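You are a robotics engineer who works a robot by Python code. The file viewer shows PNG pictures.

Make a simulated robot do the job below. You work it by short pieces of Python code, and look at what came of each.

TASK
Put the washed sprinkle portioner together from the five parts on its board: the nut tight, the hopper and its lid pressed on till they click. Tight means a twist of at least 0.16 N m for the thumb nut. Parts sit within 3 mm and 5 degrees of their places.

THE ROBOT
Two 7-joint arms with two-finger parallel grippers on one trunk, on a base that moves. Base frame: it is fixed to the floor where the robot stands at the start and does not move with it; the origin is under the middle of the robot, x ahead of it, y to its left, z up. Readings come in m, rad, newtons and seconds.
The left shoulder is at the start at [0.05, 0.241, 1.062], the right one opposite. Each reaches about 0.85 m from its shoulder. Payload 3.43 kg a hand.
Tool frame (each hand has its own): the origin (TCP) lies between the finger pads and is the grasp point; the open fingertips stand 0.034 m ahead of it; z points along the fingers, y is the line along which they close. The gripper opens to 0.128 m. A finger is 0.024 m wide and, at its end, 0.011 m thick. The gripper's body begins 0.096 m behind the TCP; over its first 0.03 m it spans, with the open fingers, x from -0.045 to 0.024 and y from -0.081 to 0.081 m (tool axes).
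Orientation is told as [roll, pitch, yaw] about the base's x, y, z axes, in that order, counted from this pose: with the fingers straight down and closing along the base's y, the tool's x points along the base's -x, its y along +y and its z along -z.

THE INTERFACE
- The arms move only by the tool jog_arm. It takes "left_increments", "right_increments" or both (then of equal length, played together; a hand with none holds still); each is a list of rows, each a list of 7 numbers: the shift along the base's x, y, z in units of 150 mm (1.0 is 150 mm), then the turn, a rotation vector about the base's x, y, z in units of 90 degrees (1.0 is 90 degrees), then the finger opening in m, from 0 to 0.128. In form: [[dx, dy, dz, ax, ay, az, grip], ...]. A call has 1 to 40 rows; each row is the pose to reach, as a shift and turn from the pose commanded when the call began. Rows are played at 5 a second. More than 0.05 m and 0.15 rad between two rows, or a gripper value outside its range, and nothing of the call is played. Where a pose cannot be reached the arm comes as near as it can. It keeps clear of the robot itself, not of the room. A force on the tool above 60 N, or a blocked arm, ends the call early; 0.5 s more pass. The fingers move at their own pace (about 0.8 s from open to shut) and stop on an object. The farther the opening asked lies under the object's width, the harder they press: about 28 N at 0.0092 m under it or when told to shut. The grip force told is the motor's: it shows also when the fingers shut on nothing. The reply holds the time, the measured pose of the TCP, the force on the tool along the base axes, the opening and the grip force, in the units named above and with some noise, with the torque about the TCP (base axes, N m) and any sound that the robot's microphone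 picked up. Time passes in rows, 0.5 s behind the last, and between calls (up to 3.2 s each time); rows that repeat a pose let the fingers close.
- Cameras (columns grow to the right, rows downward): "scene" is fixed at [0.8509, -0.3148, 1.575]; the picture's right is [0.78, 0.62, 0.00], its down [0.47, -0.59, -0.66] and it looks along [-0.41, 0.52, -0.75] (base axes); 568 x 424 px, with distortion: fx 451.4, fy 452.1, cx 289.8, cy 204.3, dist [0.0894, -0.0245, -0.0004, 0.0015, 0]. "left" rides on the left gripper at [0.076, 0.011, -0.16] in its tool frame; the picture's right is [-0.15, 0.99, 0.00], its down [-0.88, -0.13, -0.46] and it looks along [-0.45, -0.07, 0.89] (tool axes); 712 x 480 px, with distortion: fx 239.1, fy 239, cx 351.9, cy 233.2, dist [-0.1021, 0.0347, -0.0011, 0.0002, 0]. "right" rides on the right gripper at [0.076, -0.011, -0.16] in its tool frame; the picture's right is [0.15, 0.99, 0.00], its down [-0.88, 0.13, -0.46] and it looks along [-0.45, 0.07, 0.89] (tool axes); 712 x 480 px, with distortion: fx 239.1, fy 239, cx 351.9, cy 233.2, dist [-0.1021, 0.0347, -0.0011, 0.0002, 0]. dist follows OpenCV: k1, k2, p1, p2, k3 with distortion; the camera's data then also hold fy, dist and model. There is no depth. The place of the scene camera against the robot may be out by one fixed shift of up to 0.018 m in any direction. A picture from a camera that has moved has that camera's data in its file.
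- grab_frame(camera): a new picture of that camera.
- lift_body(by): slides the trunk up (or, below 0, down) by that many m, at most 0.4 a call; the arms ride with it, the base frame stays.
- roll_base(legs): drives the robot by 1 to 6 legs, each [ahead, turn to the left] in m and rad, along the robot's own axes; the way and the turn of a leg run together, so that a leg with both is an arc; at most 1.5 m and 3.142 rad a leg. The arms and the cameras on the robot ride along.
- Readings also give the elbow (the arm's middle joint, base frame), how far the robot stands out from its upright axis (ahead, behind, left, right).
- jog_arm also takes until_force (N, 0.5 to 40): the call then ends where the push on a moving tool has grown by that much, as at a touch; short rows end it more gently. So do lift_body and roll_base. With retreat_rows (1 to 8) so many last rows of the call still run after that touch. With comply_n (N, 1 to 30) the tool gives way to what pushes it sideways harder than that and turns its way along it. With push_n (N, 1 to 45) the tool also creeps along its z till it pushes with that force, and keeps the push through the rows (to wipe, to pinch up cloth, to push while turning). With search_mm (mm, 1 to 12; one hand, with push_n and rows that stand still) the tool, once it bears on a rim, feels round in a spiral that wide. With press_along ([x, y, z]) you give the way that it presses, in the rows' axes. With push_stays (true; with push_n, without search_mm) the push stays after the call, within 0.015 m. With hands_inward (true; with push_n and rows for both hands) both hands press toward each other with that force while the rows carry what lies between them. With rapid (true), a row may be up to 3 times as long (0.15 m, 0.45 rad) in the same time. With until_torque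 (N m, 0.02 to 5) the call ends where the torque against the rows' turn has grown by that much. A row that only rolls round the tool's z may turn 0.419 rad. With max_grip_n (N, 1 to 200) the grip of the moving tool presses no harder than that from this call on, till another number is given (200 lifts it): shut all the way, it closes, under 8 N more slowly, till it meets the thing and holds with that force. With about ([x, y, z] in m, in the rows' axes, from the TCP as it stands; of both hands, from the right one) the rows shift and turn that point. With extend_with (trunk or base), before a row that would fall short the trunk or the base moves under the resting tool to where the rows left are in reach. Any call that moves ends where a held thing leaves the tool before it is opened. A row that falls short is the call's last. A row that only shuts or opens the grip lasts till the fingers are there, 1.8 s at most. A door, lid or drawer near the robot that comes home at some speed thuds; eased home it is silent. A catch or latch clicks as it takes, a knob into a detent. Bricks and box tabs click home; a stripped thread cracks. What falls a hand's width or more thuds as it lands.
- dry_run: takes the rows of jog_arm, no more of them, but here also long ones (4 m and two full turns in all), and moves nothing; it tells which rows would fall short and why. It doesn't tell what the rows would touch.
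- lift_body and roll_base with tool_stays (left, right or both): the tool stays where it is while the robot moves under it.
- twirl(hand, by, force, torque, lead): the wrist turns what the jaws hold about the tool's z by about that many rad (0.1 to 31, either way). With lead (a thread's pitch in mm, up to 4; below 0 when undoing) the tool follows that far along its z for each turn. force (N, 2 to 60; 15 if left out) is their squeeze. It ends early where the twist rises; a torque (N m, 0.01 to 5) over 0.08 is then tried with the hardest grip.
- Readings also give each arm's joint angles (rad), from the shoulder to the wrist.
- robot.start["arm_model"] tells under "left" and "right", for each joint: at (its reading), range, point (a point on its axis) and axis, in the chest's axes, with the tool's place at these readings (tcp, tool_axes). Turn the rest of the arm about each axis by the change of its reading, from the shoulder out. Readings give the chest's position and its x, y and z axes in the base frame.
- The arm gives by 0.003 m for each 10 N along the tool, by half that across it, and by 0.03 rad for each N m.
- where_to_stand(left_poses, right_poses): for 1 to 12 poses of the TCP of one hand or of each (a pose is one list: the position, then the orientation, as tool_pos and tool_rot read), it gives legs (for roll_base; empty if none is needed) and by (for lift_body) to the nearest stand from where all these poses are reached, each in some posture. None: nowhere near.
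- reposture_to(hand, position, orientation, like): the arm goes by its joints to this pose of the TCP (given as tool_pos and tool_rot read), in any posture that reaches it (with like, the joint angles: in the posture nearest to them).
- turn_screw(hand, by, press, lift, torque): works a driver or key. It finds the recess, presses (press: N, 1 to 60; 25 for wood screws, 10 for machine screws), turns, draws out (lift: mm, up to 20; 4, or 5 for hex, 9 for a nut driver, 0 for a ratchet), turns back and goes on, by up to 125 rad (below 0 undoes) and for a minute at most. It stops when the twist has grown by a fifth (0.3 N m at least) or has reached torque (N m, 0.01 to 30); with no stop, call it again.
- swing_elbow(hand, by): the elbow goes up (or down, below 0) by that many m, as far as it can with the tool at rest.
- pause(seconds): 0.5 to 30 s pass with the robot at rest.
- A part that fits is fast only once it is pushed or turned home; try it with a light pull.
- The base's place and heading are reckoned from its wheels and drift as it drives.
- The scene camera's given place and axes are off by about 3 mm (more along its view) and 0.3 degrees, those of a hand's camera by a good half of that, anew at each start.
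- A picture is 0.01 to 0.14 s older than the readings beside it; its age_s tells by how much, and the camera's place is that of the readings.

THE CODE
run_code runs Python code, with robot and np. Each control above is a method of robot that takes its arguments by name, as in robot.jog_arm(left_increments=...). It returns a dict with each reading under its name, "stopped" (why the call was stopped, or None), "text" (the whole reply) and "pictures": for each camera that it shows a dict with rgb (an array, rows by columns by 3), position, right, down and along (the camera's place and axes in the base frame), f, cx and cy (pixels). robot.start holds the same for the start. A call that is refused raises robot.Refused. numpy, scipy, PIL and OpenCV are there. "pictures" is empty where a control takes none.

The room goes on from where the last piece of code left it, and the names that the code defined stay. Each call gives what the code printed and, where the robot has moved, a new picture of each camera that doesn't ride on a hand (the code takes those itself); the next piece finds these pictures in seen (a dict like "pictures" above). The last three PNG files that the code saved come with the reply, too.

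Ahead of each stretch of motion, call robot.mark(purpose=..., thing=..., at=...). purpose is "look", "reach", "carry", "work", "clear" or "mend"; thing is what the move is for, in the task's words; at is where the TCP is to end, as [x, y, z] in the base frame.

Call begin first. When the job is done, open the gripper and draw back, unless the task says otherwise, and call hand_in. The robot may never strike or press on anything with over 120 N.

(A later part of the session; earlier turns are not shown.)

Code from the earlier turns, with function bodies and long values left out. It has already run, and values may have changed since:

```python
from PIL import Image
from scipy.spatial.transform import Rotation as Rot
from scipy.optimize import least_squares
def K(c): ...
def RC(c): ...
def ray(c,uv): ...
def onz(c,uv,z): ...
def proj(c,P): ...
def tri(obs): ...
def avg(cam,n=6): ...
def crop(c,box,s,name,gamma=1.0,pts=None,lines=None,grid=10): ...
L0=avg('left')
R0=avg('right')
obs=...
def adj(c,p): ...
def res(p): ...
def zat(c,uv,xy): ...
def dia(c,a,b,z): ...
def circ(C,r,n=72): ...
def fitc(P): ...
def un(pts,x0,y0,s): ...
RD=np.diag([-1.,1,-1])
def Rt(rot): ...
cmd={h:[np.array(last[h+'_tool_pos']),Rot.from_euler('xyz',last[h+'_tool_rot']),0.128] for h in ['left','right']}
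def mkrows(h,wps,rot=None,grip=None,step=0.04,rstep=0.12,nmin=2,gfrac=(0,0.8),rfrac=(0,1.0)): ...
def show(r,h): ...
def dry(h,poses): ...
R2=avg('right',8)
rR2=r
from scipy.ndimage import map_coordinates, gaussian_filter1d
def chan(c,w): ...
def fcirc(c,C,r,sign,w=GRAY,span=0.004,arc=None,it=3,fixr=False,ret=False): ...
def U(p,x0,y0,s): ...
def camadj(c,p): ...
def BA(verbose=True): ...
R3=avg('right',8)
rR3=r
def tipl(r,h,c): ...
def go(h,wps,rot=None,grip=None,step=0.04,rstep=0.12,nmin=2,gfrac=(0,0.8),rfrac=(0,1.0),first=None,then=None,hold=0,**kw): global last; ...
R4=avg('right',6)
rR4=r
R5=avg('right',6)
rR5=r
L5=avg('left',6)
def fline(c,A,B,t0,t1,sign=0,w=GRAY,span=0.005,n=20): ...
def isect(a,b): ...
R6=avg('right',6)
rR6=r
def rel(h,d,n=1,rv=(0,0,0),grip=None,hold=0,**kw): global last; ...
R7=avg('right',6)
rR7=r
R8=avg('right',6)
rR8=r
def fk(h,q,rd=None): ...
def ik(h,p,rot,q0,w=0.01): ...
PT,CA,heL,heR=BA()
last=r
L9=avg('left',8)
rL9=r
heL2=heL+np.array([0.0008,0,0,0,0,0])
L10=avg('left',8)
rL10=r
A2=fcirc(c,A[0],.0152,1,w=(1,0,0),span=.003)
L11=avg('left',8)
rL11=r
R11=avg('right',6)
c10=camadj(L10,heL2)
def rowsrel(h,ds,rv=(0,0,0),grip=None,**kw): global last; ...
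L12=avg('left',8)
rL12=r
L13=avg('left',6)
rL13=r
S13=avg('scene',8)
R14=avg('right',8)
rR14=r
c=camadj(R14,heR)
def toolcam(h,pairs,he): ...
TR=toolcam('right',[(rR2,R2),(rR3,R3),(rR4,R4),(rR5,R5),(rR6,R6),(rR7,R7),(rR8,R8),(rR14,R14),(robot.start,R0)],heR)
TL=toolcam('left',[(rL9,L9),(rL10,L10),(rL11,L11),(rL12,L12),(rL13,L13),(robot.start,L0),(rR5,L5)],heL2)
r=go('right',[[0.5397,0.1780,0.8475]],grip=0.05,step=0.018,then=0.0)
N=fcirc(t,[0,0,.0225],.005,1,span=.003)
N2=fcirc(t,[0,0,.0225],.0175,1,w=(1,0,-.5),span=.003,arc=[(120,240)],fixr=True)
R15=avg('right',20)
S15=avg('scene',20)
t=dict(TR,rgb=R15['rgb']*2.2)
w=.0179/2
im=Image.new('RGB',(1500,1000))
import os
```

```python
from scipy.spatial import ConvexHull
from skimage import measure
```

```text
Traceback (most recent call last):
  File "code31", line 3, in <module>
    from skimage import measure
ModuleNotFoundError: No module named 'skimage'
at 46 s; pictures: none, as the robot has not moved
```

```python
from scipy.spatial import ConvexHull
def outline(c,uv0,rmax=30):
    I=chan(c,(1,0,-.9));pts=[]
    for th in np.radians(np.arange(0,360,5)):
        rs=np.arange(5,rmax,.2);v=map_coordinates(I,[uv0[1]+rs*np.sin(th),uv0[0]+rs*np.cos(th)],order=1)
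        v2=map_coordinates(chan(c,(1,0,0)),[uv0[1]+rs*np.sin(th),uv0[0]+rs*np.cos(th)],order=1)
        i=np.argmax(gaussian_filter1d(v2,3,order=1));pts.append(uv0+rs[i]*np.array([np.cos(th),np.sin(th)]))
    return np.array(pts)
def hull_d(c,P,pts):
    E=ConvexHull(proj(c,P)).equations;return (pts@E[:,:2].T+E[:,2]).max(1)
vv={'S':CA['S'],'R3':CA['R3'],'R4':CA['R4'],'R7':CA['R7'],'R2':CA['R2'],'R5':CA['R5'],'L12':camadj(L12,heL2),'L1':CA['L1'],'R14':camadj(R14,heR)}
for n,cc in vv.items():
    Hh=fcirc(cc,PT['nut'],.0048,1,span=.003)
    o=outline(cc,proj(cc,PT['nut']-[0,0,.008]))
    xy=Hh[0][:2]
    s=least_squares(lambda x:hull_d(cc,np.vstack([circ([*xy,x[0]],x[2]),circ([*xy,x[1]],x[2])]),o),[.812,.824,.0175],loss='soft_l1',f_scale=.4,x_scale=.001)
    print(n,Hh[0],round(Hh[1],4),'z0,z1,R',s.x,np.abs(s.fun).mean().round(2))
cc=CA['R4'];xy=fcirc(cc,PT['nut'],.0048,1,span=.003)[0][:2]
a=np.clip((cc['rgb']-25)*6,0,255)
crop(dict(cc,rgb=a),(500,248,552,294),20,'a.png',1)
crop(dict(cc,rgb=a),(500,248,552,294),20,'b.png',1,lines=[proj(cc,circ([*xy,z],rr)) for z,rr in [(.8256,.0105),(.8215,.0105),(.8215,.0175),(.809,.0175)]])
crop(dict(R14,rgb=np.clip((R14['rgb']-20)*4,0,255)),(326,170,378,216),20,'c.png',1)
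def ony(c,uv,y):
    d=ray(c,uv)[0];o=np.array(c['position']);return o+d*(y-o[1])/d[1]
for uv in [(343,195.3),(358,197),(337,238.8),(352.5,240.5),(354,233.3),(360.5,234),(361,204.7)]: print(uv,onz(TR,uv,.02),ray(TR,uv)[0])
```

```text
S [0.5408 0.1798 0.8256] 0.005 z0,z1,R [0.8129 0.8245 0.0174] 0.15
R3 [0.541  0.1801 0.8256] 0.0049 z0,z1,R [0.8125 0.825  0.0173] 0.3
R4 [0.5404 0.1809 0.8256] 0.0051 z0,z1,R [0.8093 0.825  0.0175] 0.44
R7 [0.5424 0.1792 0.8256] 0.007 z0,z1,R [0.8286 0.8342 0.0171] 0.31
R2 [0.5413 0.1773 0.8256] 0.0072 z0,z1,R [0.8237 0.8326 0.0171] 0.21
R5 [0.5428 0.1791 0.8256] 0.0072 z0,z1,R [0.8325 0.8354 0.0174] 0.29
L12 [0.5398 0.1792 0.8256] 0.0039 z0,z1,R [0.8121 0.8234 0.0174] 0.27
L1 [0.5411 0.1795 0.8256] 0.004 z0,z1,R [0.8148 0.8269 0.0171] 0.12
R14 [0.5407 0.1801 0.8256] 0.0047 z0,z1,R [0.8153 0.8229 0.0178] 1.22
(343, 195.3) [ 0.0171 -0.0087  0.02  ] [-0.3115  0.0106  0.9502]
(358, 197) [0.0175 0.0031 0.02  ] [-0.309   0.073   0.9483]
(337, 238.8) [-0.022  -0.0086  0.02  ] [-0.4789  0.01    0.8778]
(352.5, 240.5) [-0.0216  0.0047  0.02  ] [-0.4764  0.075   0.876 ]
(354, 233.3) [-0.0146  0.0049  0.02  ] [-0.4491  0.0773  0.8901]
(360.5, 234) [-0.0144  0.0104  0.02  ] [-0.4474  0.1045  0.8882]
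(361, 204.7) [0.0115 0.0065 0.02  ] [-0.3366  0.0898  0.9373]
at 46 s; pictures: a.png, b.png, c.png
```

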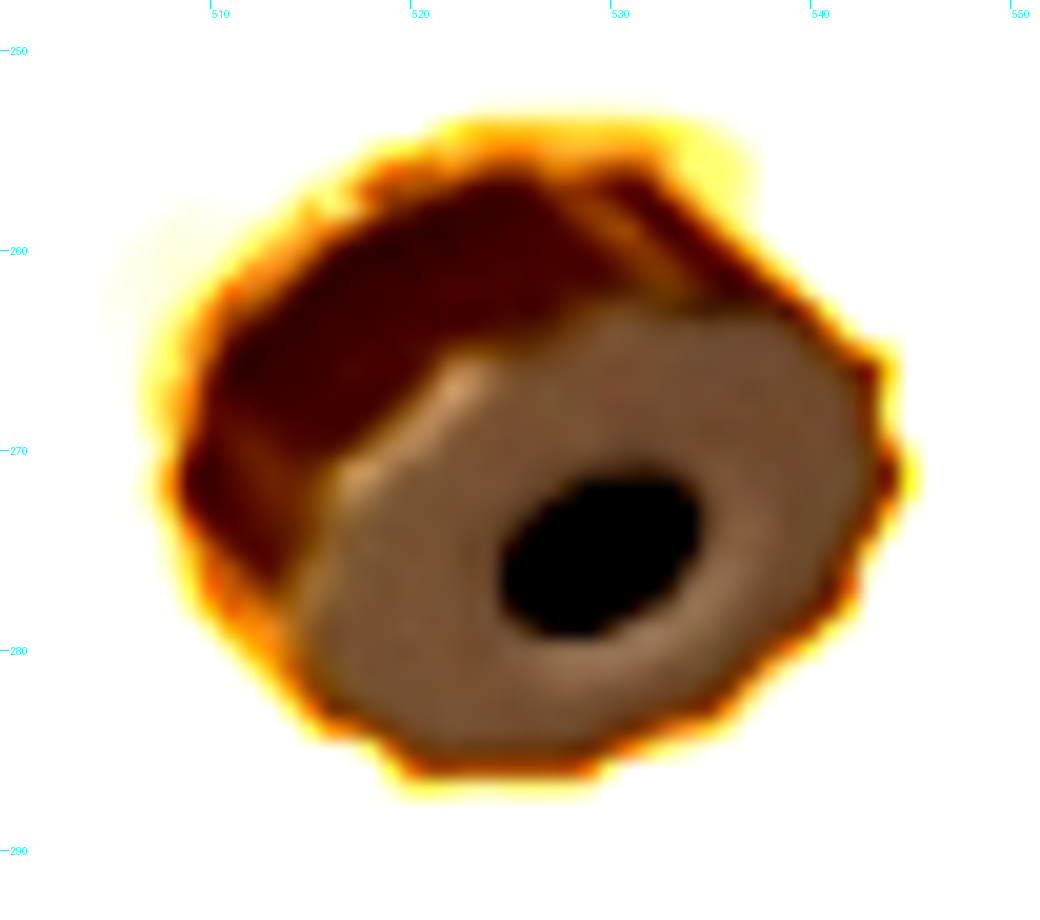

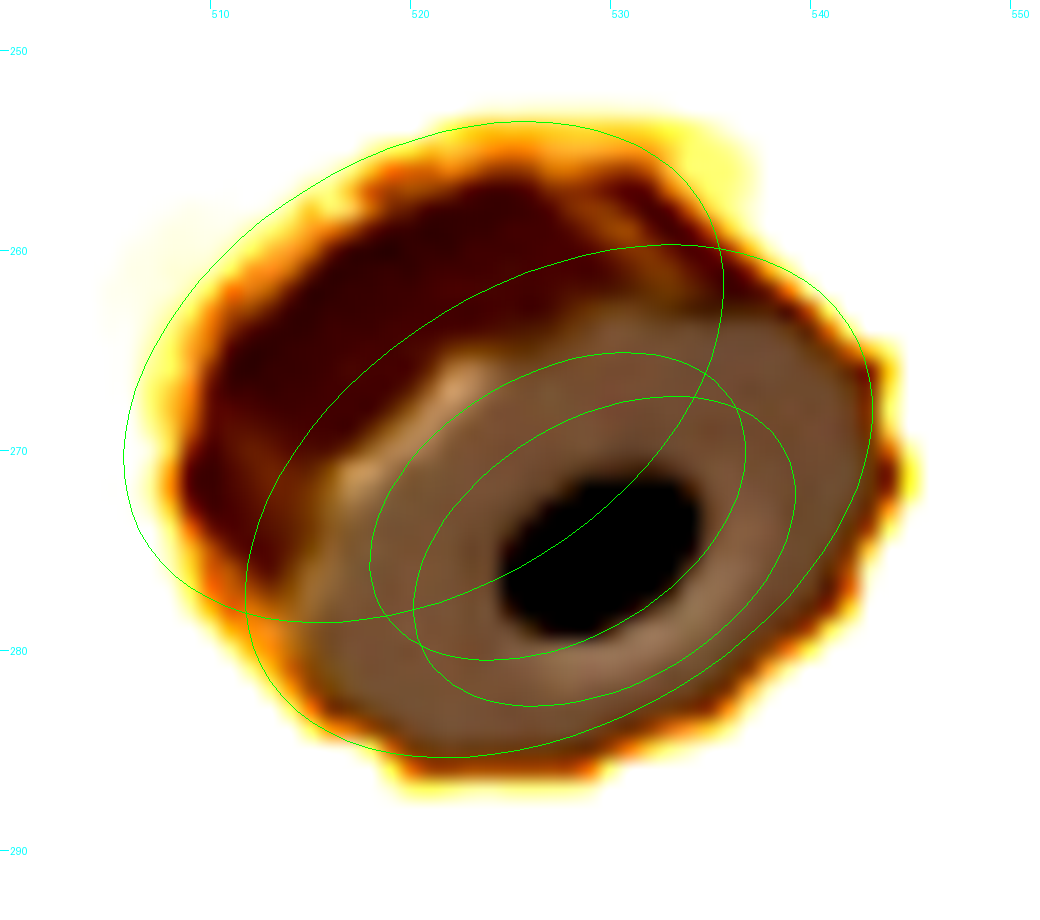

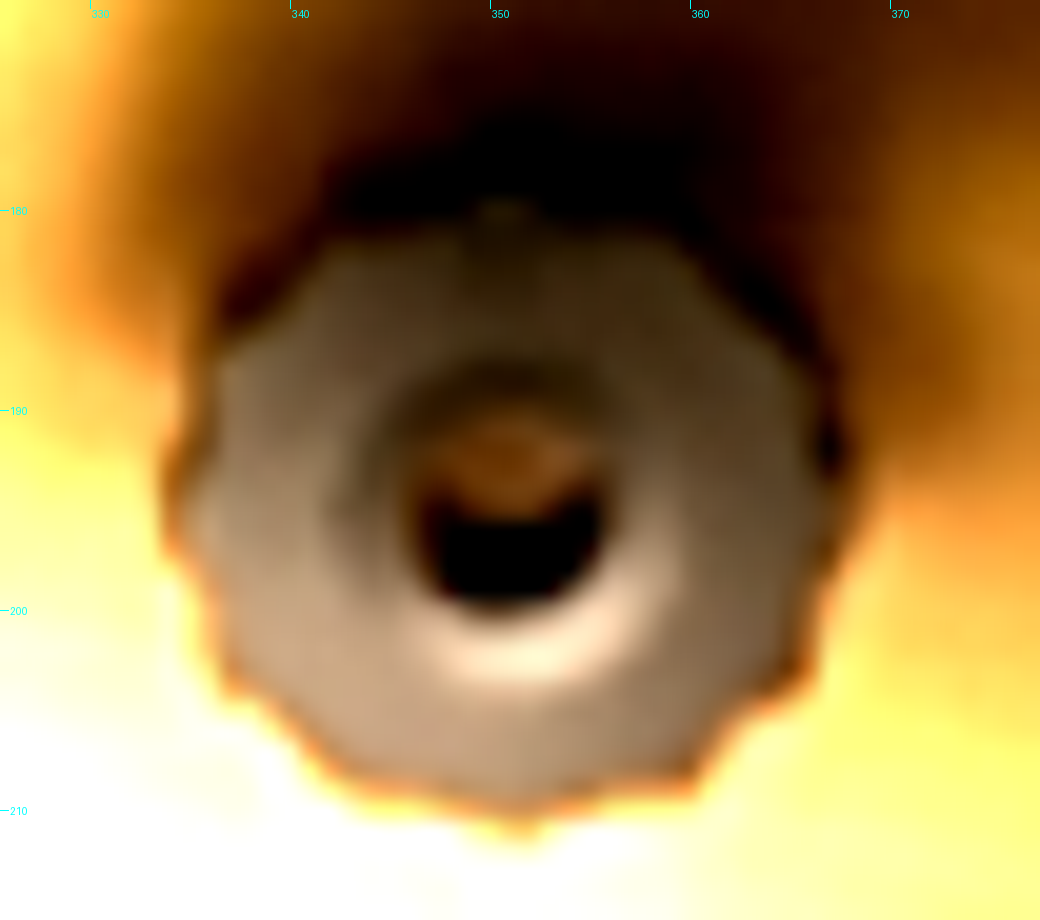

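```python
ya=0.292;uu=np.array([np.cos(ya),np.sin(ya),0]);vv_=np.array([-np.sin(ya),np.cos(ya),0])
NH=0.555*uu+0.05*vv_+[0,0,0.99];pH=NH-0.019*vv_;print(NH,pH)
p0,Q0,g0=cmd['right']
def ease(t): return 0.4*(0.5-0.5*np.cos(np.pi*t))+0.6*t
def Qs(s): return Rot.from_rotvec(uu*np.pi/2*s)*Rot.from_euler('z',0.4+(ya-np.pi-0.4)*s)
def unwrap(rvs):
    out=[];prev=np.zeros(3)
    for v in rvs:
        n=np.linalg.norm(v);alt=v*(1-2*np.pi/n) if n>1e-6 else v
        prev=v if np.linalg.norm(v-prev)<=np.linalg.norm(alt-prev) else alt;out.append(prev)
    return out
n=33;Ps=[];Qq=[]
for i in range(1,n+1):
    s=ease(np.clip((i-2)/(n-2),0,1));sz=ease(min(i/9,1));sx=ease(np.clip((i-2)/14,0,1))
    Ps.append(np.r_[p0[:2]+(pH[:2]-p0[:2])*sx,p0[2]+(pH[2]-p0[2])*sz]);Qq.append(Qs(s))
rv=unwrap([(q*Q0.inv()).as_rotvec() for q in Qq])
rowsH=[[*map(float,(p-p0)/.15),*map(float,v/(np.pi/2)),0.0] for p,v in zip(Ps,rv)]
print(max((a*b.inv()).magnitude() for a,b in zip(Qq[1:],Qq)),np.linalg.norm(np.diff(rv,axis=0),axis=1).max(),(Qq[-1].as_matrix()@RD).T)
print(robot.dry_run(right_increments=rowsH)['text'])
q=np.array(last['right_joint angles'])
for p,Q in list(zip(Ps,Qq))[2::3]:
    q,e=ik('right',p,Q.as_euler('xyz'),q);print(q.round(2),round(e,4),fk('right',q)[2][[3,5]].round(3).tolist())
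dry('left',[[NH[0],NH[1],1.08,-1.279],[NH[0],NH[1],1.015,-1.279],[.67,.218,1.03,-1.279]])
```

```text
[0.5171 0.2077 0.99  ] [0.5226 0.1895 0.99  ]
0.1429630667222876 0.14690324522241924 [[ 0.9577  0.2879 -0.    ]
 [-0.     -0.     -1.    ]
 [-0.2879  0.9577 -0.    ]]
every row is in reach
[ 1.74  0.26 -1.92  1.91 -1.52  1.2  -1.51] 0.0 [[0.63, -0.098, 1.226], [0.541, 0.171, 1.126]]
[ 1.82  0.37 -1.83  1.99 -1.43  1.18 -1.31] 0.0 [[0.629, -0.133, 1.25], [0.545, 0.148, 1.181]]
[ 1.87  0.48 -1.76  2.06 -1.37  1.12 -1.05] 0.0 [[0.625, -0.168, 1.261], [0.551, 0.119, 1.216]]
[ 1.82  0.59 -1.77  2.14 -1.42  0.96 -0.74] 0.0001 [[0.624, -0.202, 1.246], [0.557, 0.088, 1.202]]
[ 1.75  0.71 -1.77  2.21 -1.48  0.79 -0.42] 0.0001 [[0.619, -0.237, 1.224], [0.563, 0.056, 1.181]]
[ 1.66  0.83 -1.78  2.25 -1.49  0.61 -0.16] 0.0001 [[0.609, -0.27, 1.198], [0.572, 0.025, 1.152]]
[ 1.54  0.93 -1.79  2.25 -1.39  0.43 -0.02] 0.0 [[0.597, -0.296, 1.172], [0.58, -0.001, 1.117]]
[ 1.33  0.99 -1.68  2.23 -1.12  0.33 -0.07] 0.0002 [[0.581, -0.315, 1.135], [0.585, -0.019, 1.081]]
[ 1.03  1.01 -1.46  2.18 -0.81  0.34 -0.18] 0.0002 [[0.56, -0.326, 1.091], [0.588, -0.03, 1.046]]
[ 0.81  0.99 -1.3   2.13 -0.57  0.4  -0.24] 0.0001 [[0.541, -0.329, 1.057], [0.59, -0.035, 1.015]]
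[ 0.67  0.95 -1.21  2.08 -0.4   0.46 -0.25] 0.0001 [[0.528, -0.327, 1.034], [0.59, -0.037, 0.99]]
left hand would fall short: row 1, 2, 3 (row 1: the arm would meet the other arm; short by 0.013 m and 0.0 rad; another posture of the arm reaches the last pose; with extend_with the robot looks for a place from which the rows are in reach)
at 46 s; pictures: scene
```

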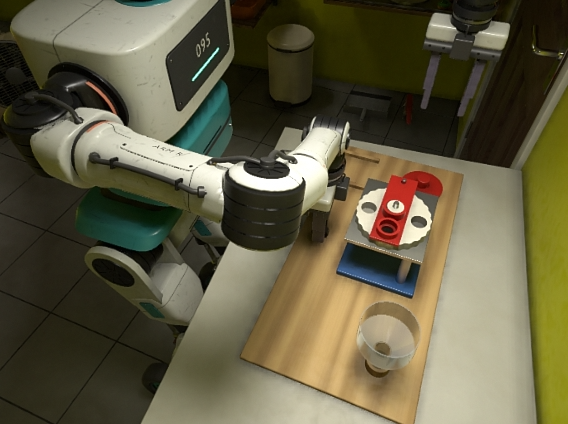

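```python
pl,Ql,gl=cmd['left']
lrow=lambda p,g:[*map(float,(np.array(p)-pl)/.15),0,0,0,g]
Lr=[lrow(pl,.06)]*len(rowsH)+[lrow(NH+[0,0,.08],.06),lrow(NH+[0,0,.028],.05),lrow(NH+[0,0,.028],.034),lrow(NH+[0,0,.028],.034)]
back=[*map(float,(pH-0.08*vv_-p0)/.15),*rowsH[-1][3:6],.035]
Rr=[x[:6]+[.018] for x in rowsH+[rowsH[-1]]*3]+[back]
print(robot.dry_run(right_increments=Rr,left_increments=Lr)['text'])
```

```text
every row is in reach
at 46 s; pictures: scene
```

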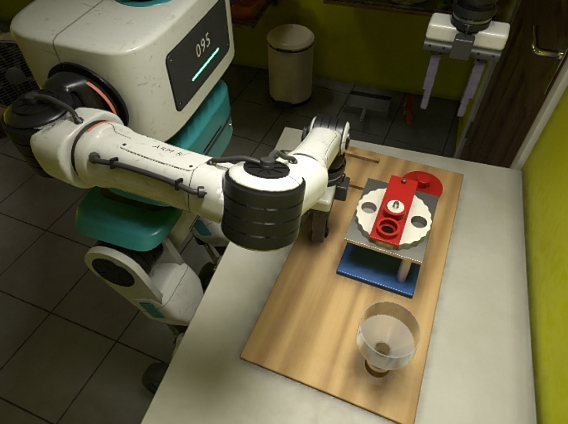

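```python
robot.mark(purpose='mend',thing='thumb nut, tipped in the fingers: turn it upright and pass it to the left hand',at=[float(x) for x in pH])
tg=NH+[0,0,.085]
Lr=[lrow(pl+(tg-pl)*(0.5-0.5*np.cos(np.pi*np.clip((i-20)/13,0,1))),.06) for i in range(1,34)]
r=robot.jog_arm(right_increments=rowsH,left_increments=Lr);last=r;show(r,'right');show(r,'left')
cmd['right']=[pH.copy(),Qq[-1],0.0];cmd['left']=[tg.copy(),Ql,.06]
L16=avg('left',10);R16=avg('right',10);S16=avg('scene',8);r16=r
t=dict(TL,rgb=L16['rgb'])
crop(t,(280,140,430,290),7,'a.png',0.6,lines=[proj(t,circ([0,0,.076],.0175))])
crop(R16,(200,120,440,300),5,'b.png',0.6)
```

```text
t 52.7 stopped: None
   tool_pos [0.5233, 0.1892, 0.9908]
   tool_rot [-1.574, 0.001, -2.853]
   contact_force [0.8, -0.1, -0.6]
   torque [0.0, 0.03, 0.02]
   grip_width 0.0179
   gripper_force 28.2
   joint angles [0.688, 0.951, -1.222, 2.068, -0.374, 0.463, -0.267]
   elbow [0.5275, -0.3276, 1.0366]
  > left joints allow a turn about the tool's z of: [2.967, -3.665]
  > right joints allow a turn about the tool's z of: [4.538, -3.316]
  > chest position: [0.195, 0.0647, 1.1822]
t 52.7 stopped: None
   tool_pos [0.5164, 0.2071, 1.077]
   tool_rot [0.002, 0.0, -1.279]
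   contact_force [0.0, 0.1, -0.3]
   torque [-0.02, -0.05, 0.01]
   grip_width 0.0604
   gripper_force 0.1
   joint angles [1.904, 0.326, -1.489, 1.876, 1.927, -1.653, -0.052]
   elbow [0.3959, 0.4815, 1.2803]
  > left joints allow a turn about the tool's z of: [2.967, -3.665]
  > right joints allow a turn about the tool's z of: [4.538, -3.316]
  > chest position: [0.195, 0.0647, 1.1822]
at 53 s; pictures: scene, a.png, b.png
```

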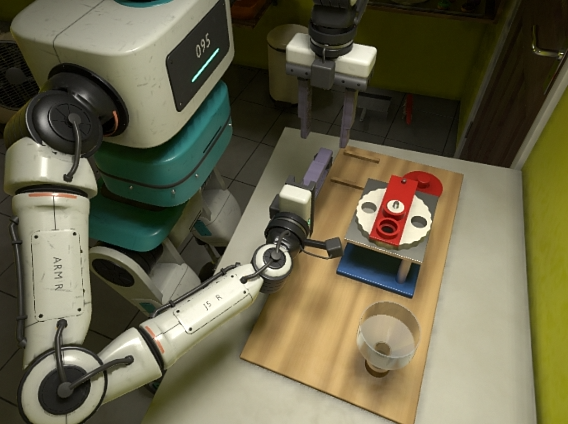

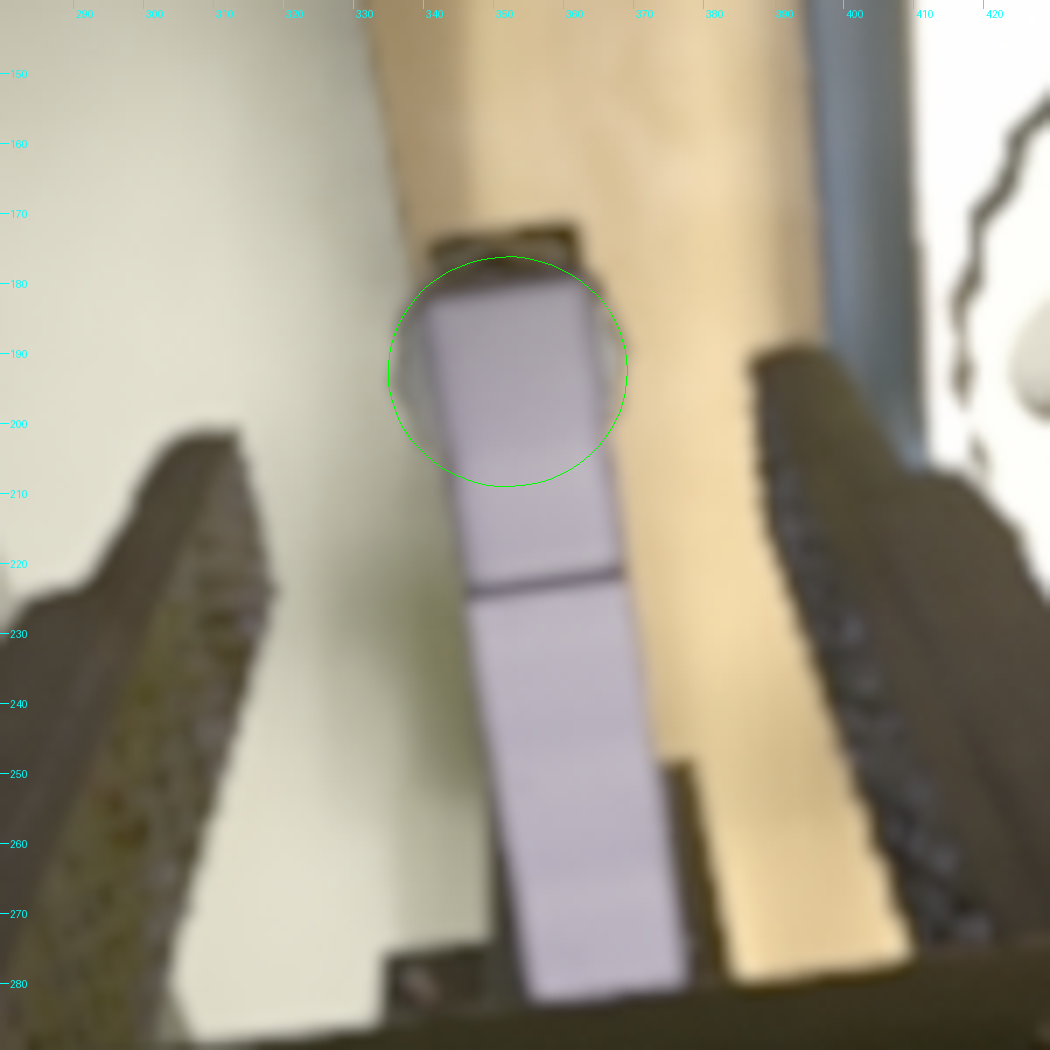

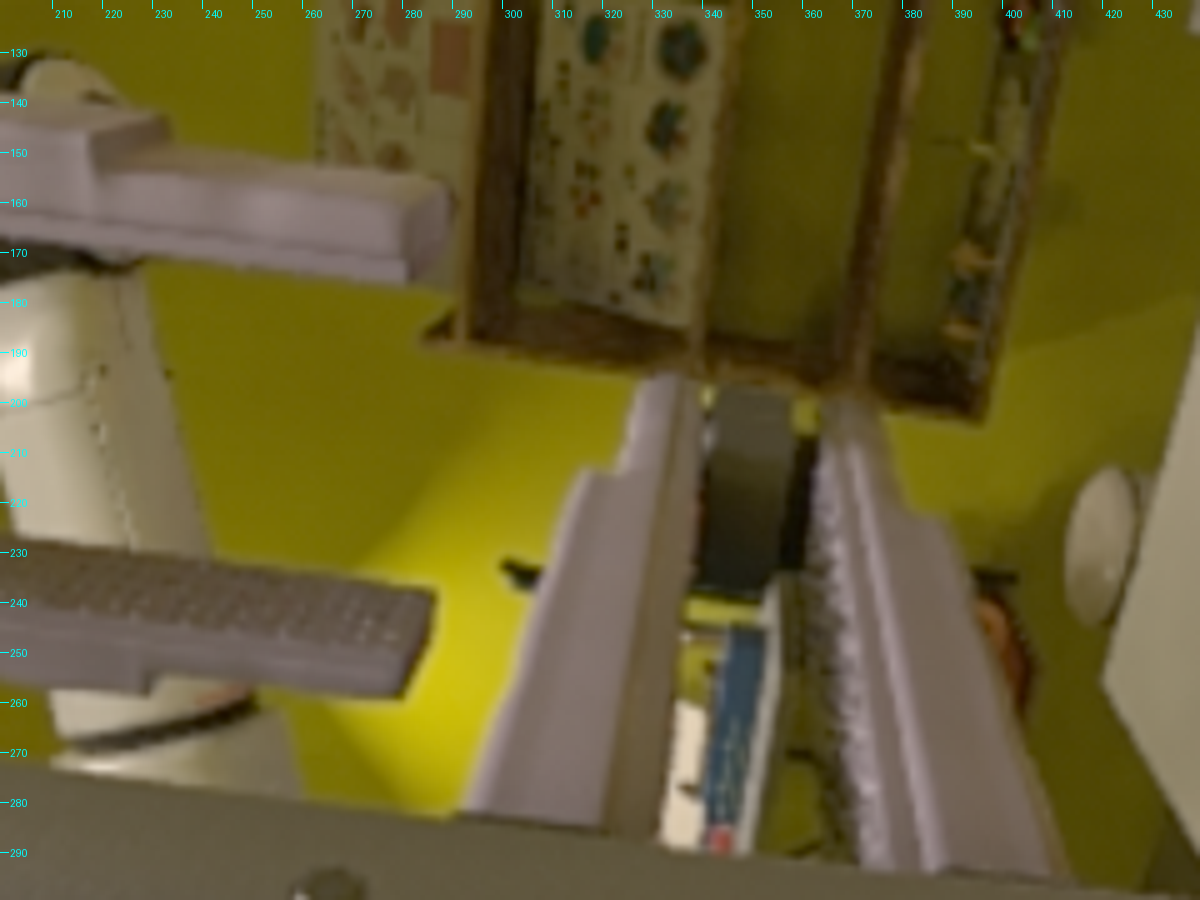

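```python
t=dict(TL,rgb=L16['rgb'])
Nn=fcirc(t,[0,0,.076],.0168,1,span=.003,arc=[(60,120),(240,300)]);print(Nn)
crop(t,(328,165,378,215),20,'a.png',0.9,lines=[proj(t,circ(Nn[0],Nn[1]))])
def wcam(T,r,h):
    R=Rt(r[h+'_tool_rot']);c=dict(T);c['position']=R@T['position']+r[h+'_tool_pos']
    for k in ['right','down','along']: c[k]=R@T[k]
    return c
cr=wcam(TR,r,'right');cl=wcam(TL,r,'left')
crop(R16,(250,140,390,270),8,'b.png',0.6,lines=tipl(r,'left',cr))
crop(L16,(328,165,378,215),20,'c.png',0.6,lines=tipl(r,'right',cl))
```

```text
(array([0.0008, 0.0006, 0.076 ]), np.float64(0.017483692842014634), np.float64(0.00022499187540826922), 30)
at 53 s; pictures: a.png, b.png, c.png
```

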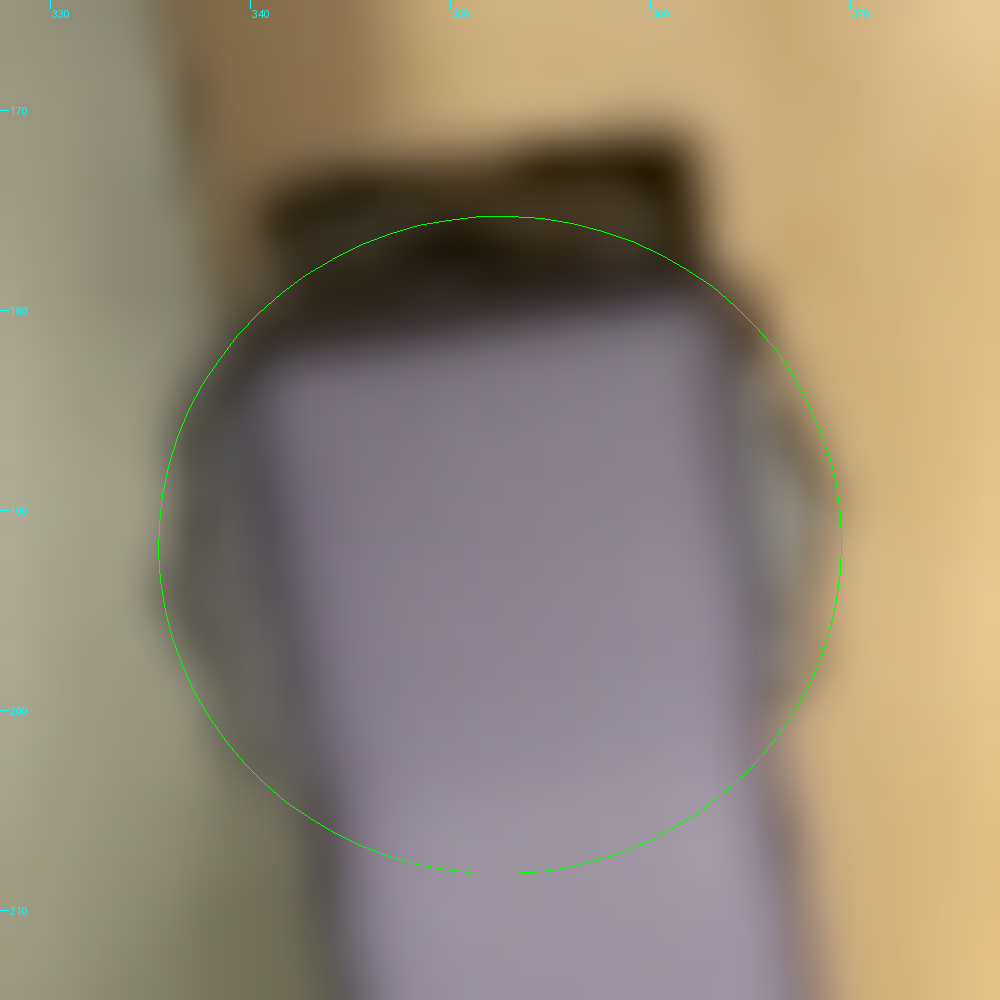

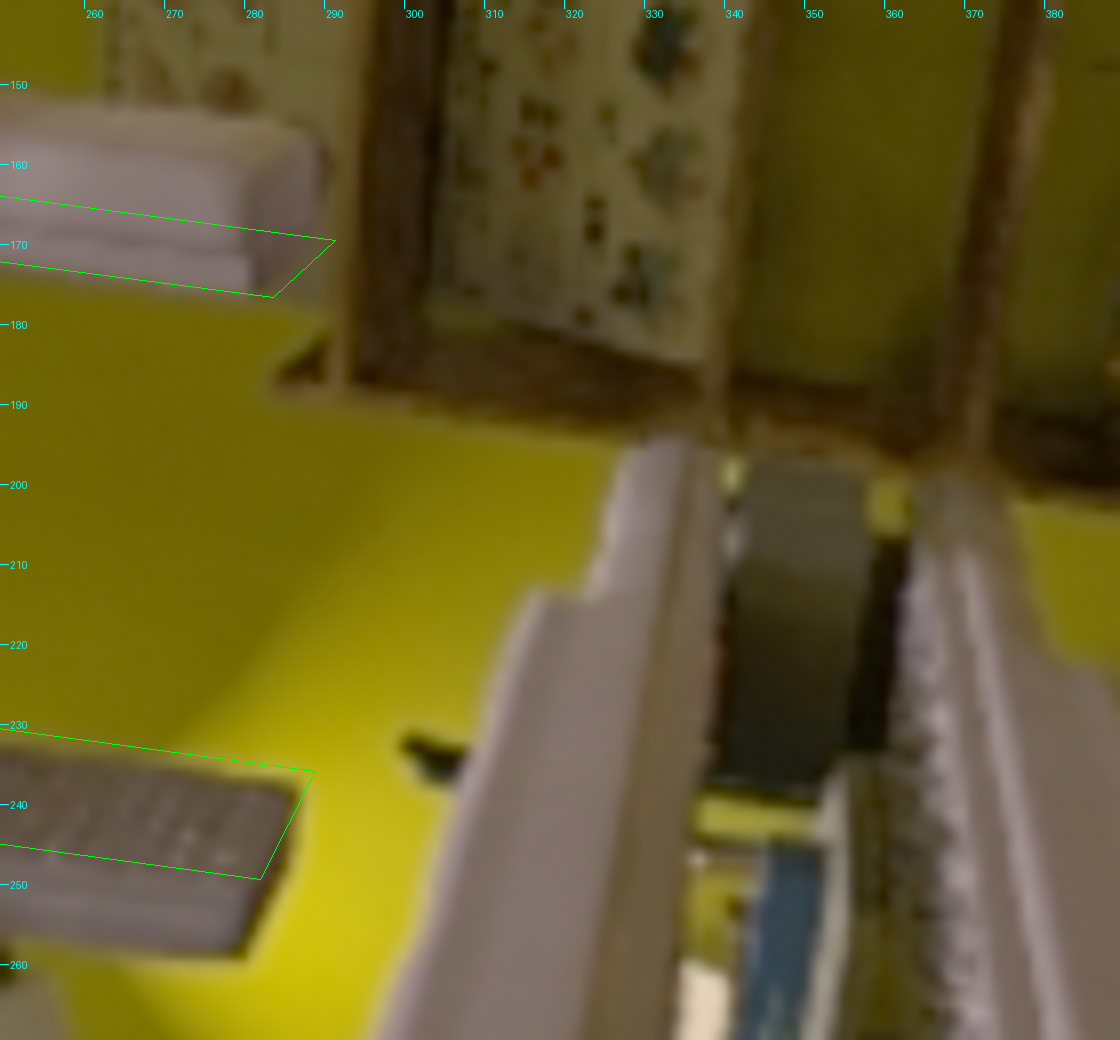

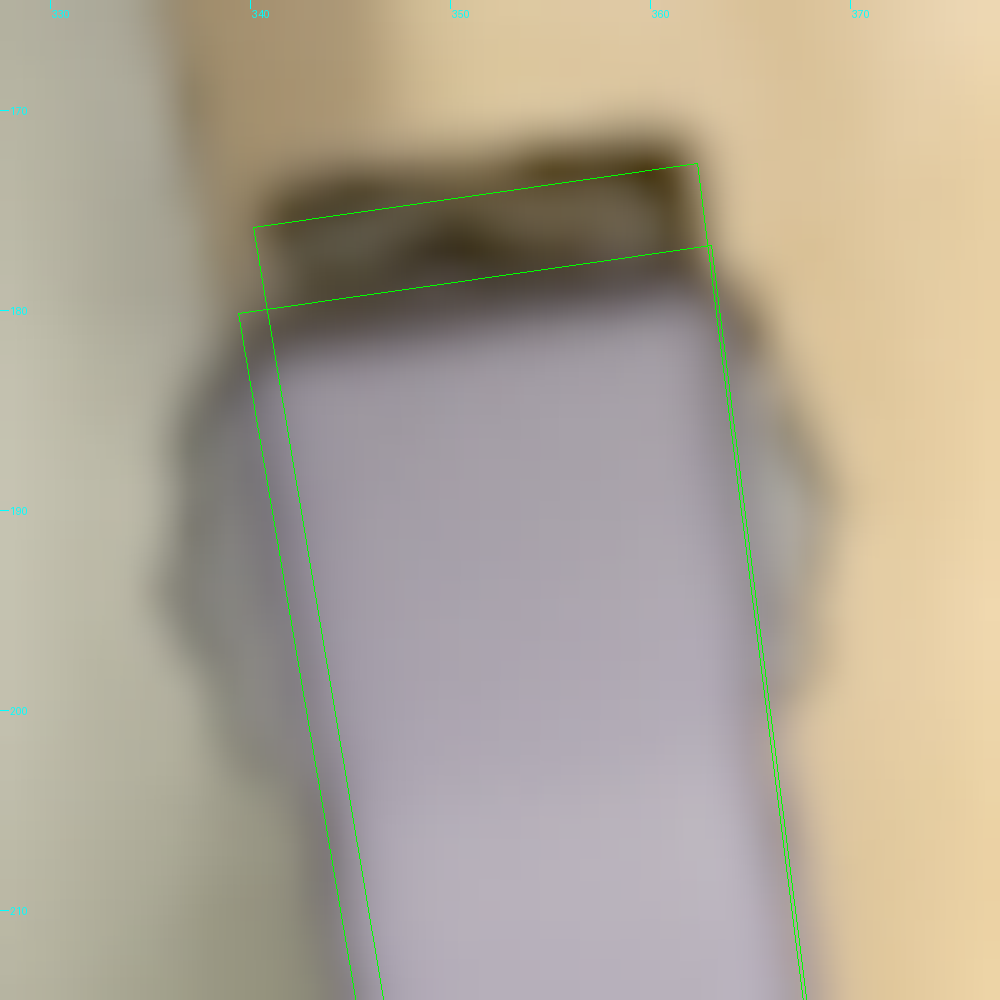

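```python
r=go('left',[cmd['left'][0]+[0.0005,-0.0001,-0.0588]],grip=0.048,step=0.018)
L17=avg('left',10);R17=avg('right',10);r17=r
t=dict(TL,rgb=L17['rgb'])
Nn=fcirc(t,[0,0,.0185],.0172,1,span=.002,arc=[(60,120),(240,300)]);print(Nn)
crop(t,(305,170,400,260),11,'a.png',0.7,lines=[proj(t,circ([0,0,.0185],.0175))])
crop(R17,(300,160,390,260),11,'b.png',0.6,lines=tipl(r,'left',wcam(TR,r,'right')))
print(r['right_tool_pos'])
```

```text
t 54.2 stopped: None
   tool_pos [0.5172, 0.2067, 1.0168]
   tool_rot [0.002, 0.004, -1.279]
   contact_force [0.6, 0.2, 0.2]
   torque [0.0, -0.03, -0.01]
   grip_width 0.0483
   gripper_force 0.0
   joint angles [1.815, 0.328, -1.587, 1.934, 1.808, -1.552, -0.028]
   elbow [0.4061, 0.4824, 1.2556]
  > left joints allow a turn about the tool's z of: [2.967, -3.665]
  > chest position: [0.195, 0.0647, 1.1825]
(array([ 0.0009, -0.0006,  0.0185]), np.float64(0.017327777015856857), np.float64(0.00020889897835668463), 30)
[0.523, 0.1891, 0.9909]
at 54 s; pictures: scene, a.png, b.png
```

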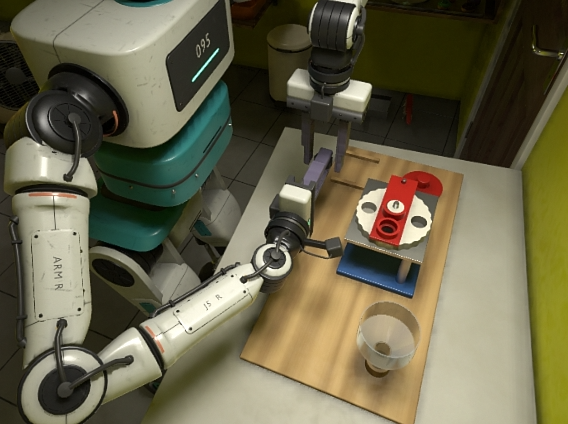

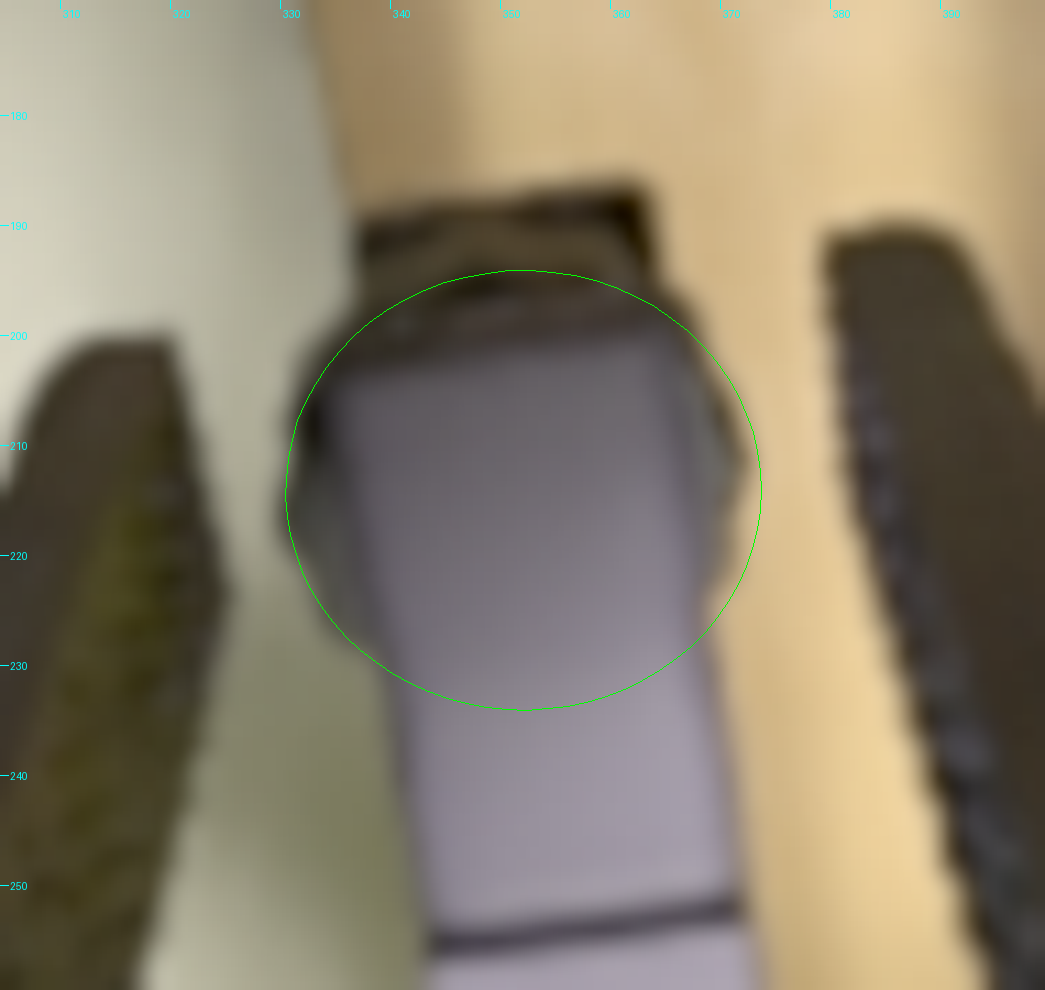

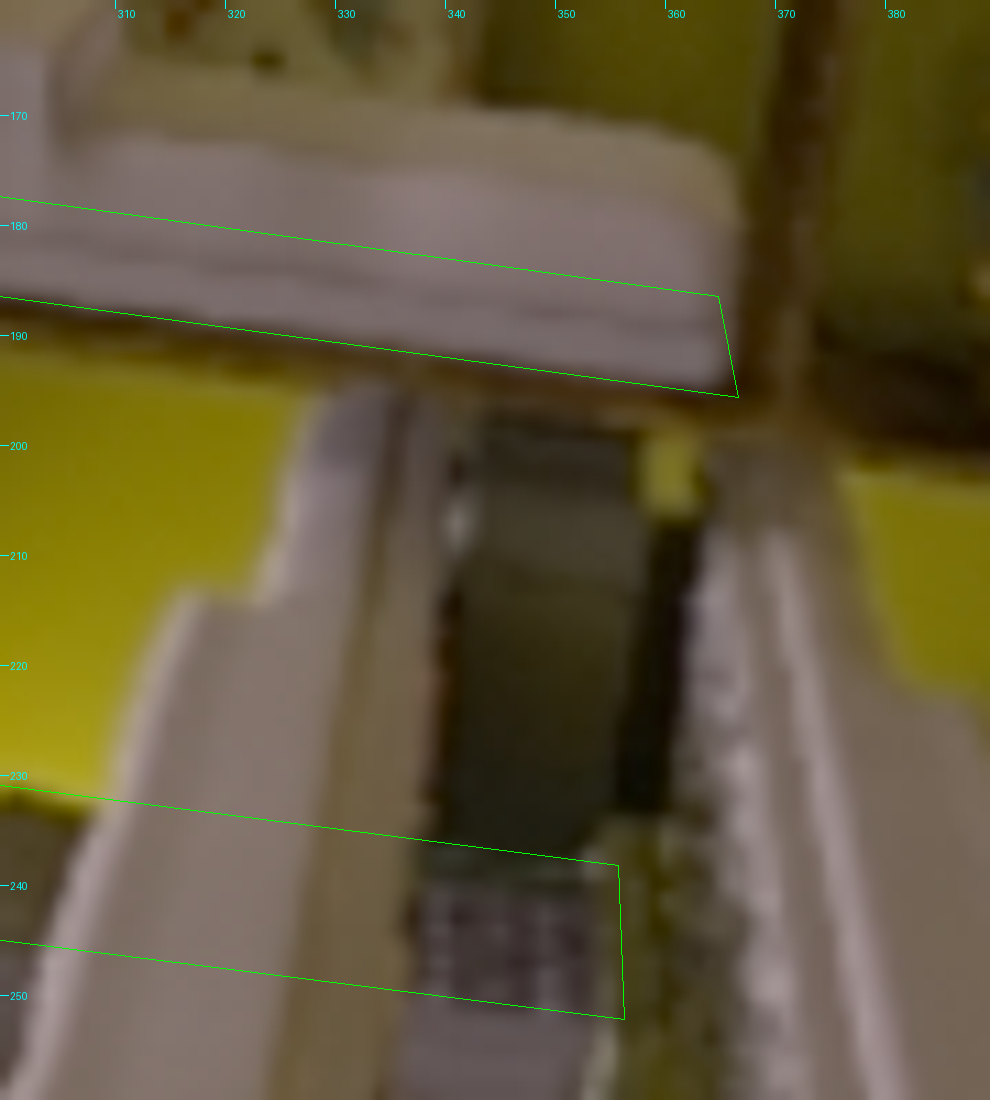

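```python
r=rel('left',[0,0,0],grip=0.0,max_grip_n=20)
if 0.030<r['left_grip_width']<0.038:
    r=rel('right',[0,0,0],grip=0.03)
    print(r['left_grip_width'],r['left_contact_force'])
L18=avg('left',8);R18=avg('right',8)
crop(L18,(305,170,400,260),11,'a.png',0.7,lines=[proj(TL,circ([0,0,.0185],.0175))])
crop(R18,(300,160,390,260),11,'b.png',0.6)
```

```text
t 55.5 stopped: None
   tool_pos [0.5177, 0.2057, 1.0176]
   tool_rot [0.002, 0.004, -1.279]
   contact_force [-0.8, -0.2, 0.0]
   torque [0.0, -0.04, 0.01]
   grip_width 0.0333
   gripper_force 16.2
   joint angles [1.817, 0.328, -1.585, 1.934, 1.81, -1.553, -0.028]
   elbow [0.4036, 0.4858, 1.2549]
  > left joints allow a turn about the tool's z of: [2.967, -3.665]
  > chest position: [0.195, 0.0647, 1.1825]
t 56.3 stopped: None
   tool_pos [0.523, 0.1891, 0.9909]
   tool_rot [-1.572, -0.001, -2.852]
   contact_force [-0.7, 0.4, 0.3]
   torque [-0.01, -0.02, -0.03]
   grip_width 0.0295
   gripper_force 0.0
   joint angles [0.688, 0.953, -1.223, 2.07, -0.375, 0.461, -0.267]
   elbow [0.5275, -0.3276, 1.0366]
  > right joints allow a turn about the tool's z of: [4.538, -3.316]
  > chest position: [0.195, 0.0647, 1.1825]
0.0333 [0.5, 0.2, 0.6]
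at 56 s; pictures: scene, a.png, b.png
```

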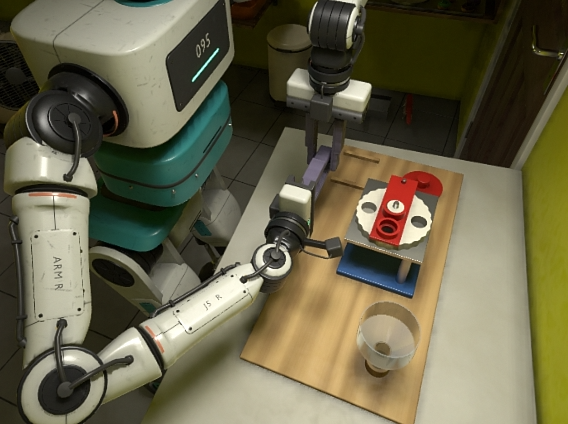

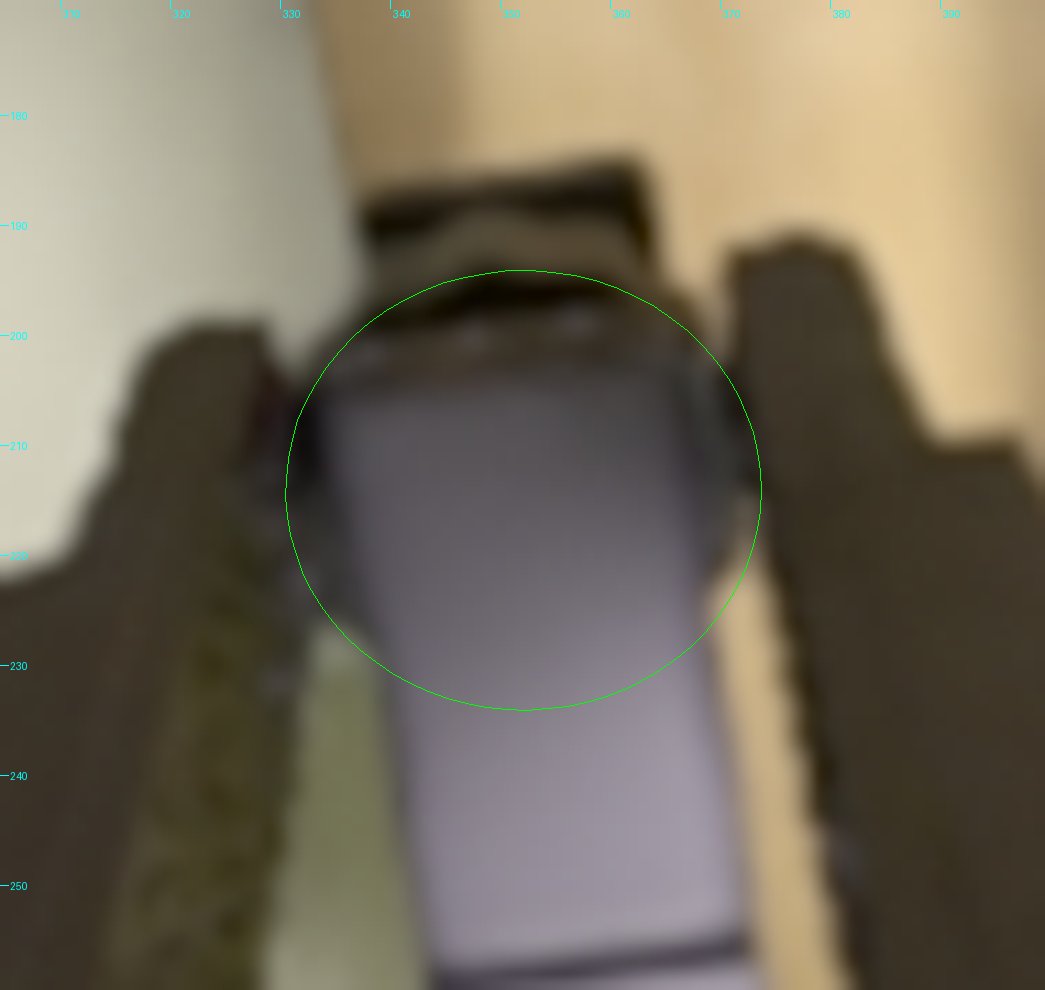

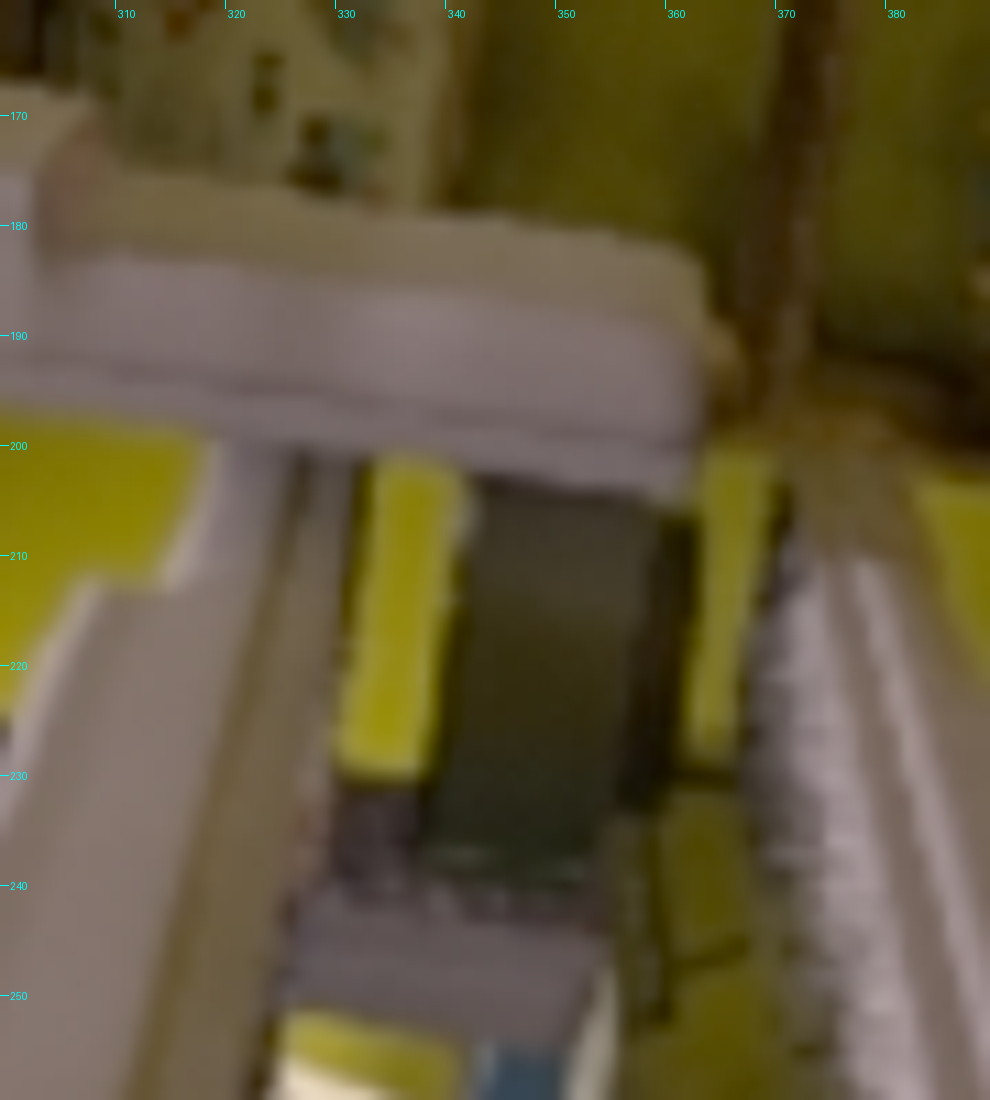

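```python
pW=0.575*uu-0.065*vv_+[0,0,0.995]
robot.mark(purpose='clear',thing='thumb nut (right hand slides out)',at=[float(x) for x in pW])
rotW=(Rot.from_euler('z',-0.2)*cmd['right'][1]).as_euler('xyz')
r=go('right',[pH-0.05*vv_,pW],rot=rotW,step=0.02,rfrac=(0.5,1))
L19=avg('left',10);t=dict(TL,rgb=L19['rgb'])
Nh=fcirc(t,[0,0,.018],.005,1,span=.002);print(Nh,r['left_grip_width'],r['left_tool_pos'])
crop(t,(305,170,400,260),11,'a.png',0.6,lines=[proj(TL,circ(Nh[0],Nh[1])),proj(TL,circ(Nh[0],.0175))])
if 0.031<r['left_grip_width']<0.036:
    robot.mark(purpose='carry',thing='thumb nut onto the axle',at=[0.669,0.2195,1.007])
    r=go('left',[[0.59,0.214,1.04],[0.6688,0.2203,1.018]],rot=[0.001,0.002,0.29],rstep=0.14)
    L20=avg('left',10);R20=avg('right',10);S20=avg('scene',10);r20=r
    crop(L20,(250,120,470,290),6,'b.png',0.7,pts=proj(wcam(TL,r,'left'),[PT[k] for k in ['axt','postt','d2','deckc','d3']]))
    u,v=np.round(proj(R20,PT['axt'])).astype(int)
    crop(R20,(u-60,v-50,u+50,v+50),10,'c.png',0.6)
```

```text
t 58.2 stopped: None
   tool_pos [0.5702, 0.1047, 0.9972]
   tool_rot [-1.572, -0.004, -3.05]
   contact_force [-0.7, 0.3, 0.1]
   torque [-0.02, 0.04, -0.01]
   grip_width 0.0295
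   gripper_force 0.0
   joint angles [0.389, 1.236, -0.946, 2.147, -0.096, 0.506, -0.522]
   elbow [0.4734, -0.3938, 1.0789]
  > right joints allow a turn about the tool's z of: [4.363, -3.316]
  > chest position: [0.1951, 0.0648, 1.1825]
(array([-0.0006, -0.0003,  0.018 ]), np.float64(0.0037790356503366106), np.float64(0.0003527481040609705), 72) 0.0333 [0.5179, 0.206, 1.0173]
t 61.8 stopped: None
   tool_pos [0.6704, 0.2197, 1.0188]
   tool_rot [0.0, 0.005, 0.29]
   contact_force [0.5, 0.2, 0.1]
   torque [-0.01, 0.0, 0.01]
   grip_width 0.0333
   gripper_force 16.3
   joint angles [1.836, 0.066, -1.742, 1.21, 1.876, -1.529, 1.052]
   elbow [0.4406, 0.4143, 1.2627]
  > left joints allow a turn about the tool's z of: [4.014, -2.269]
  > chest position: [0.1951, 0.0648, 1.1843]
at 62 s; pictures: scene, a.png, b.png, c.png
```

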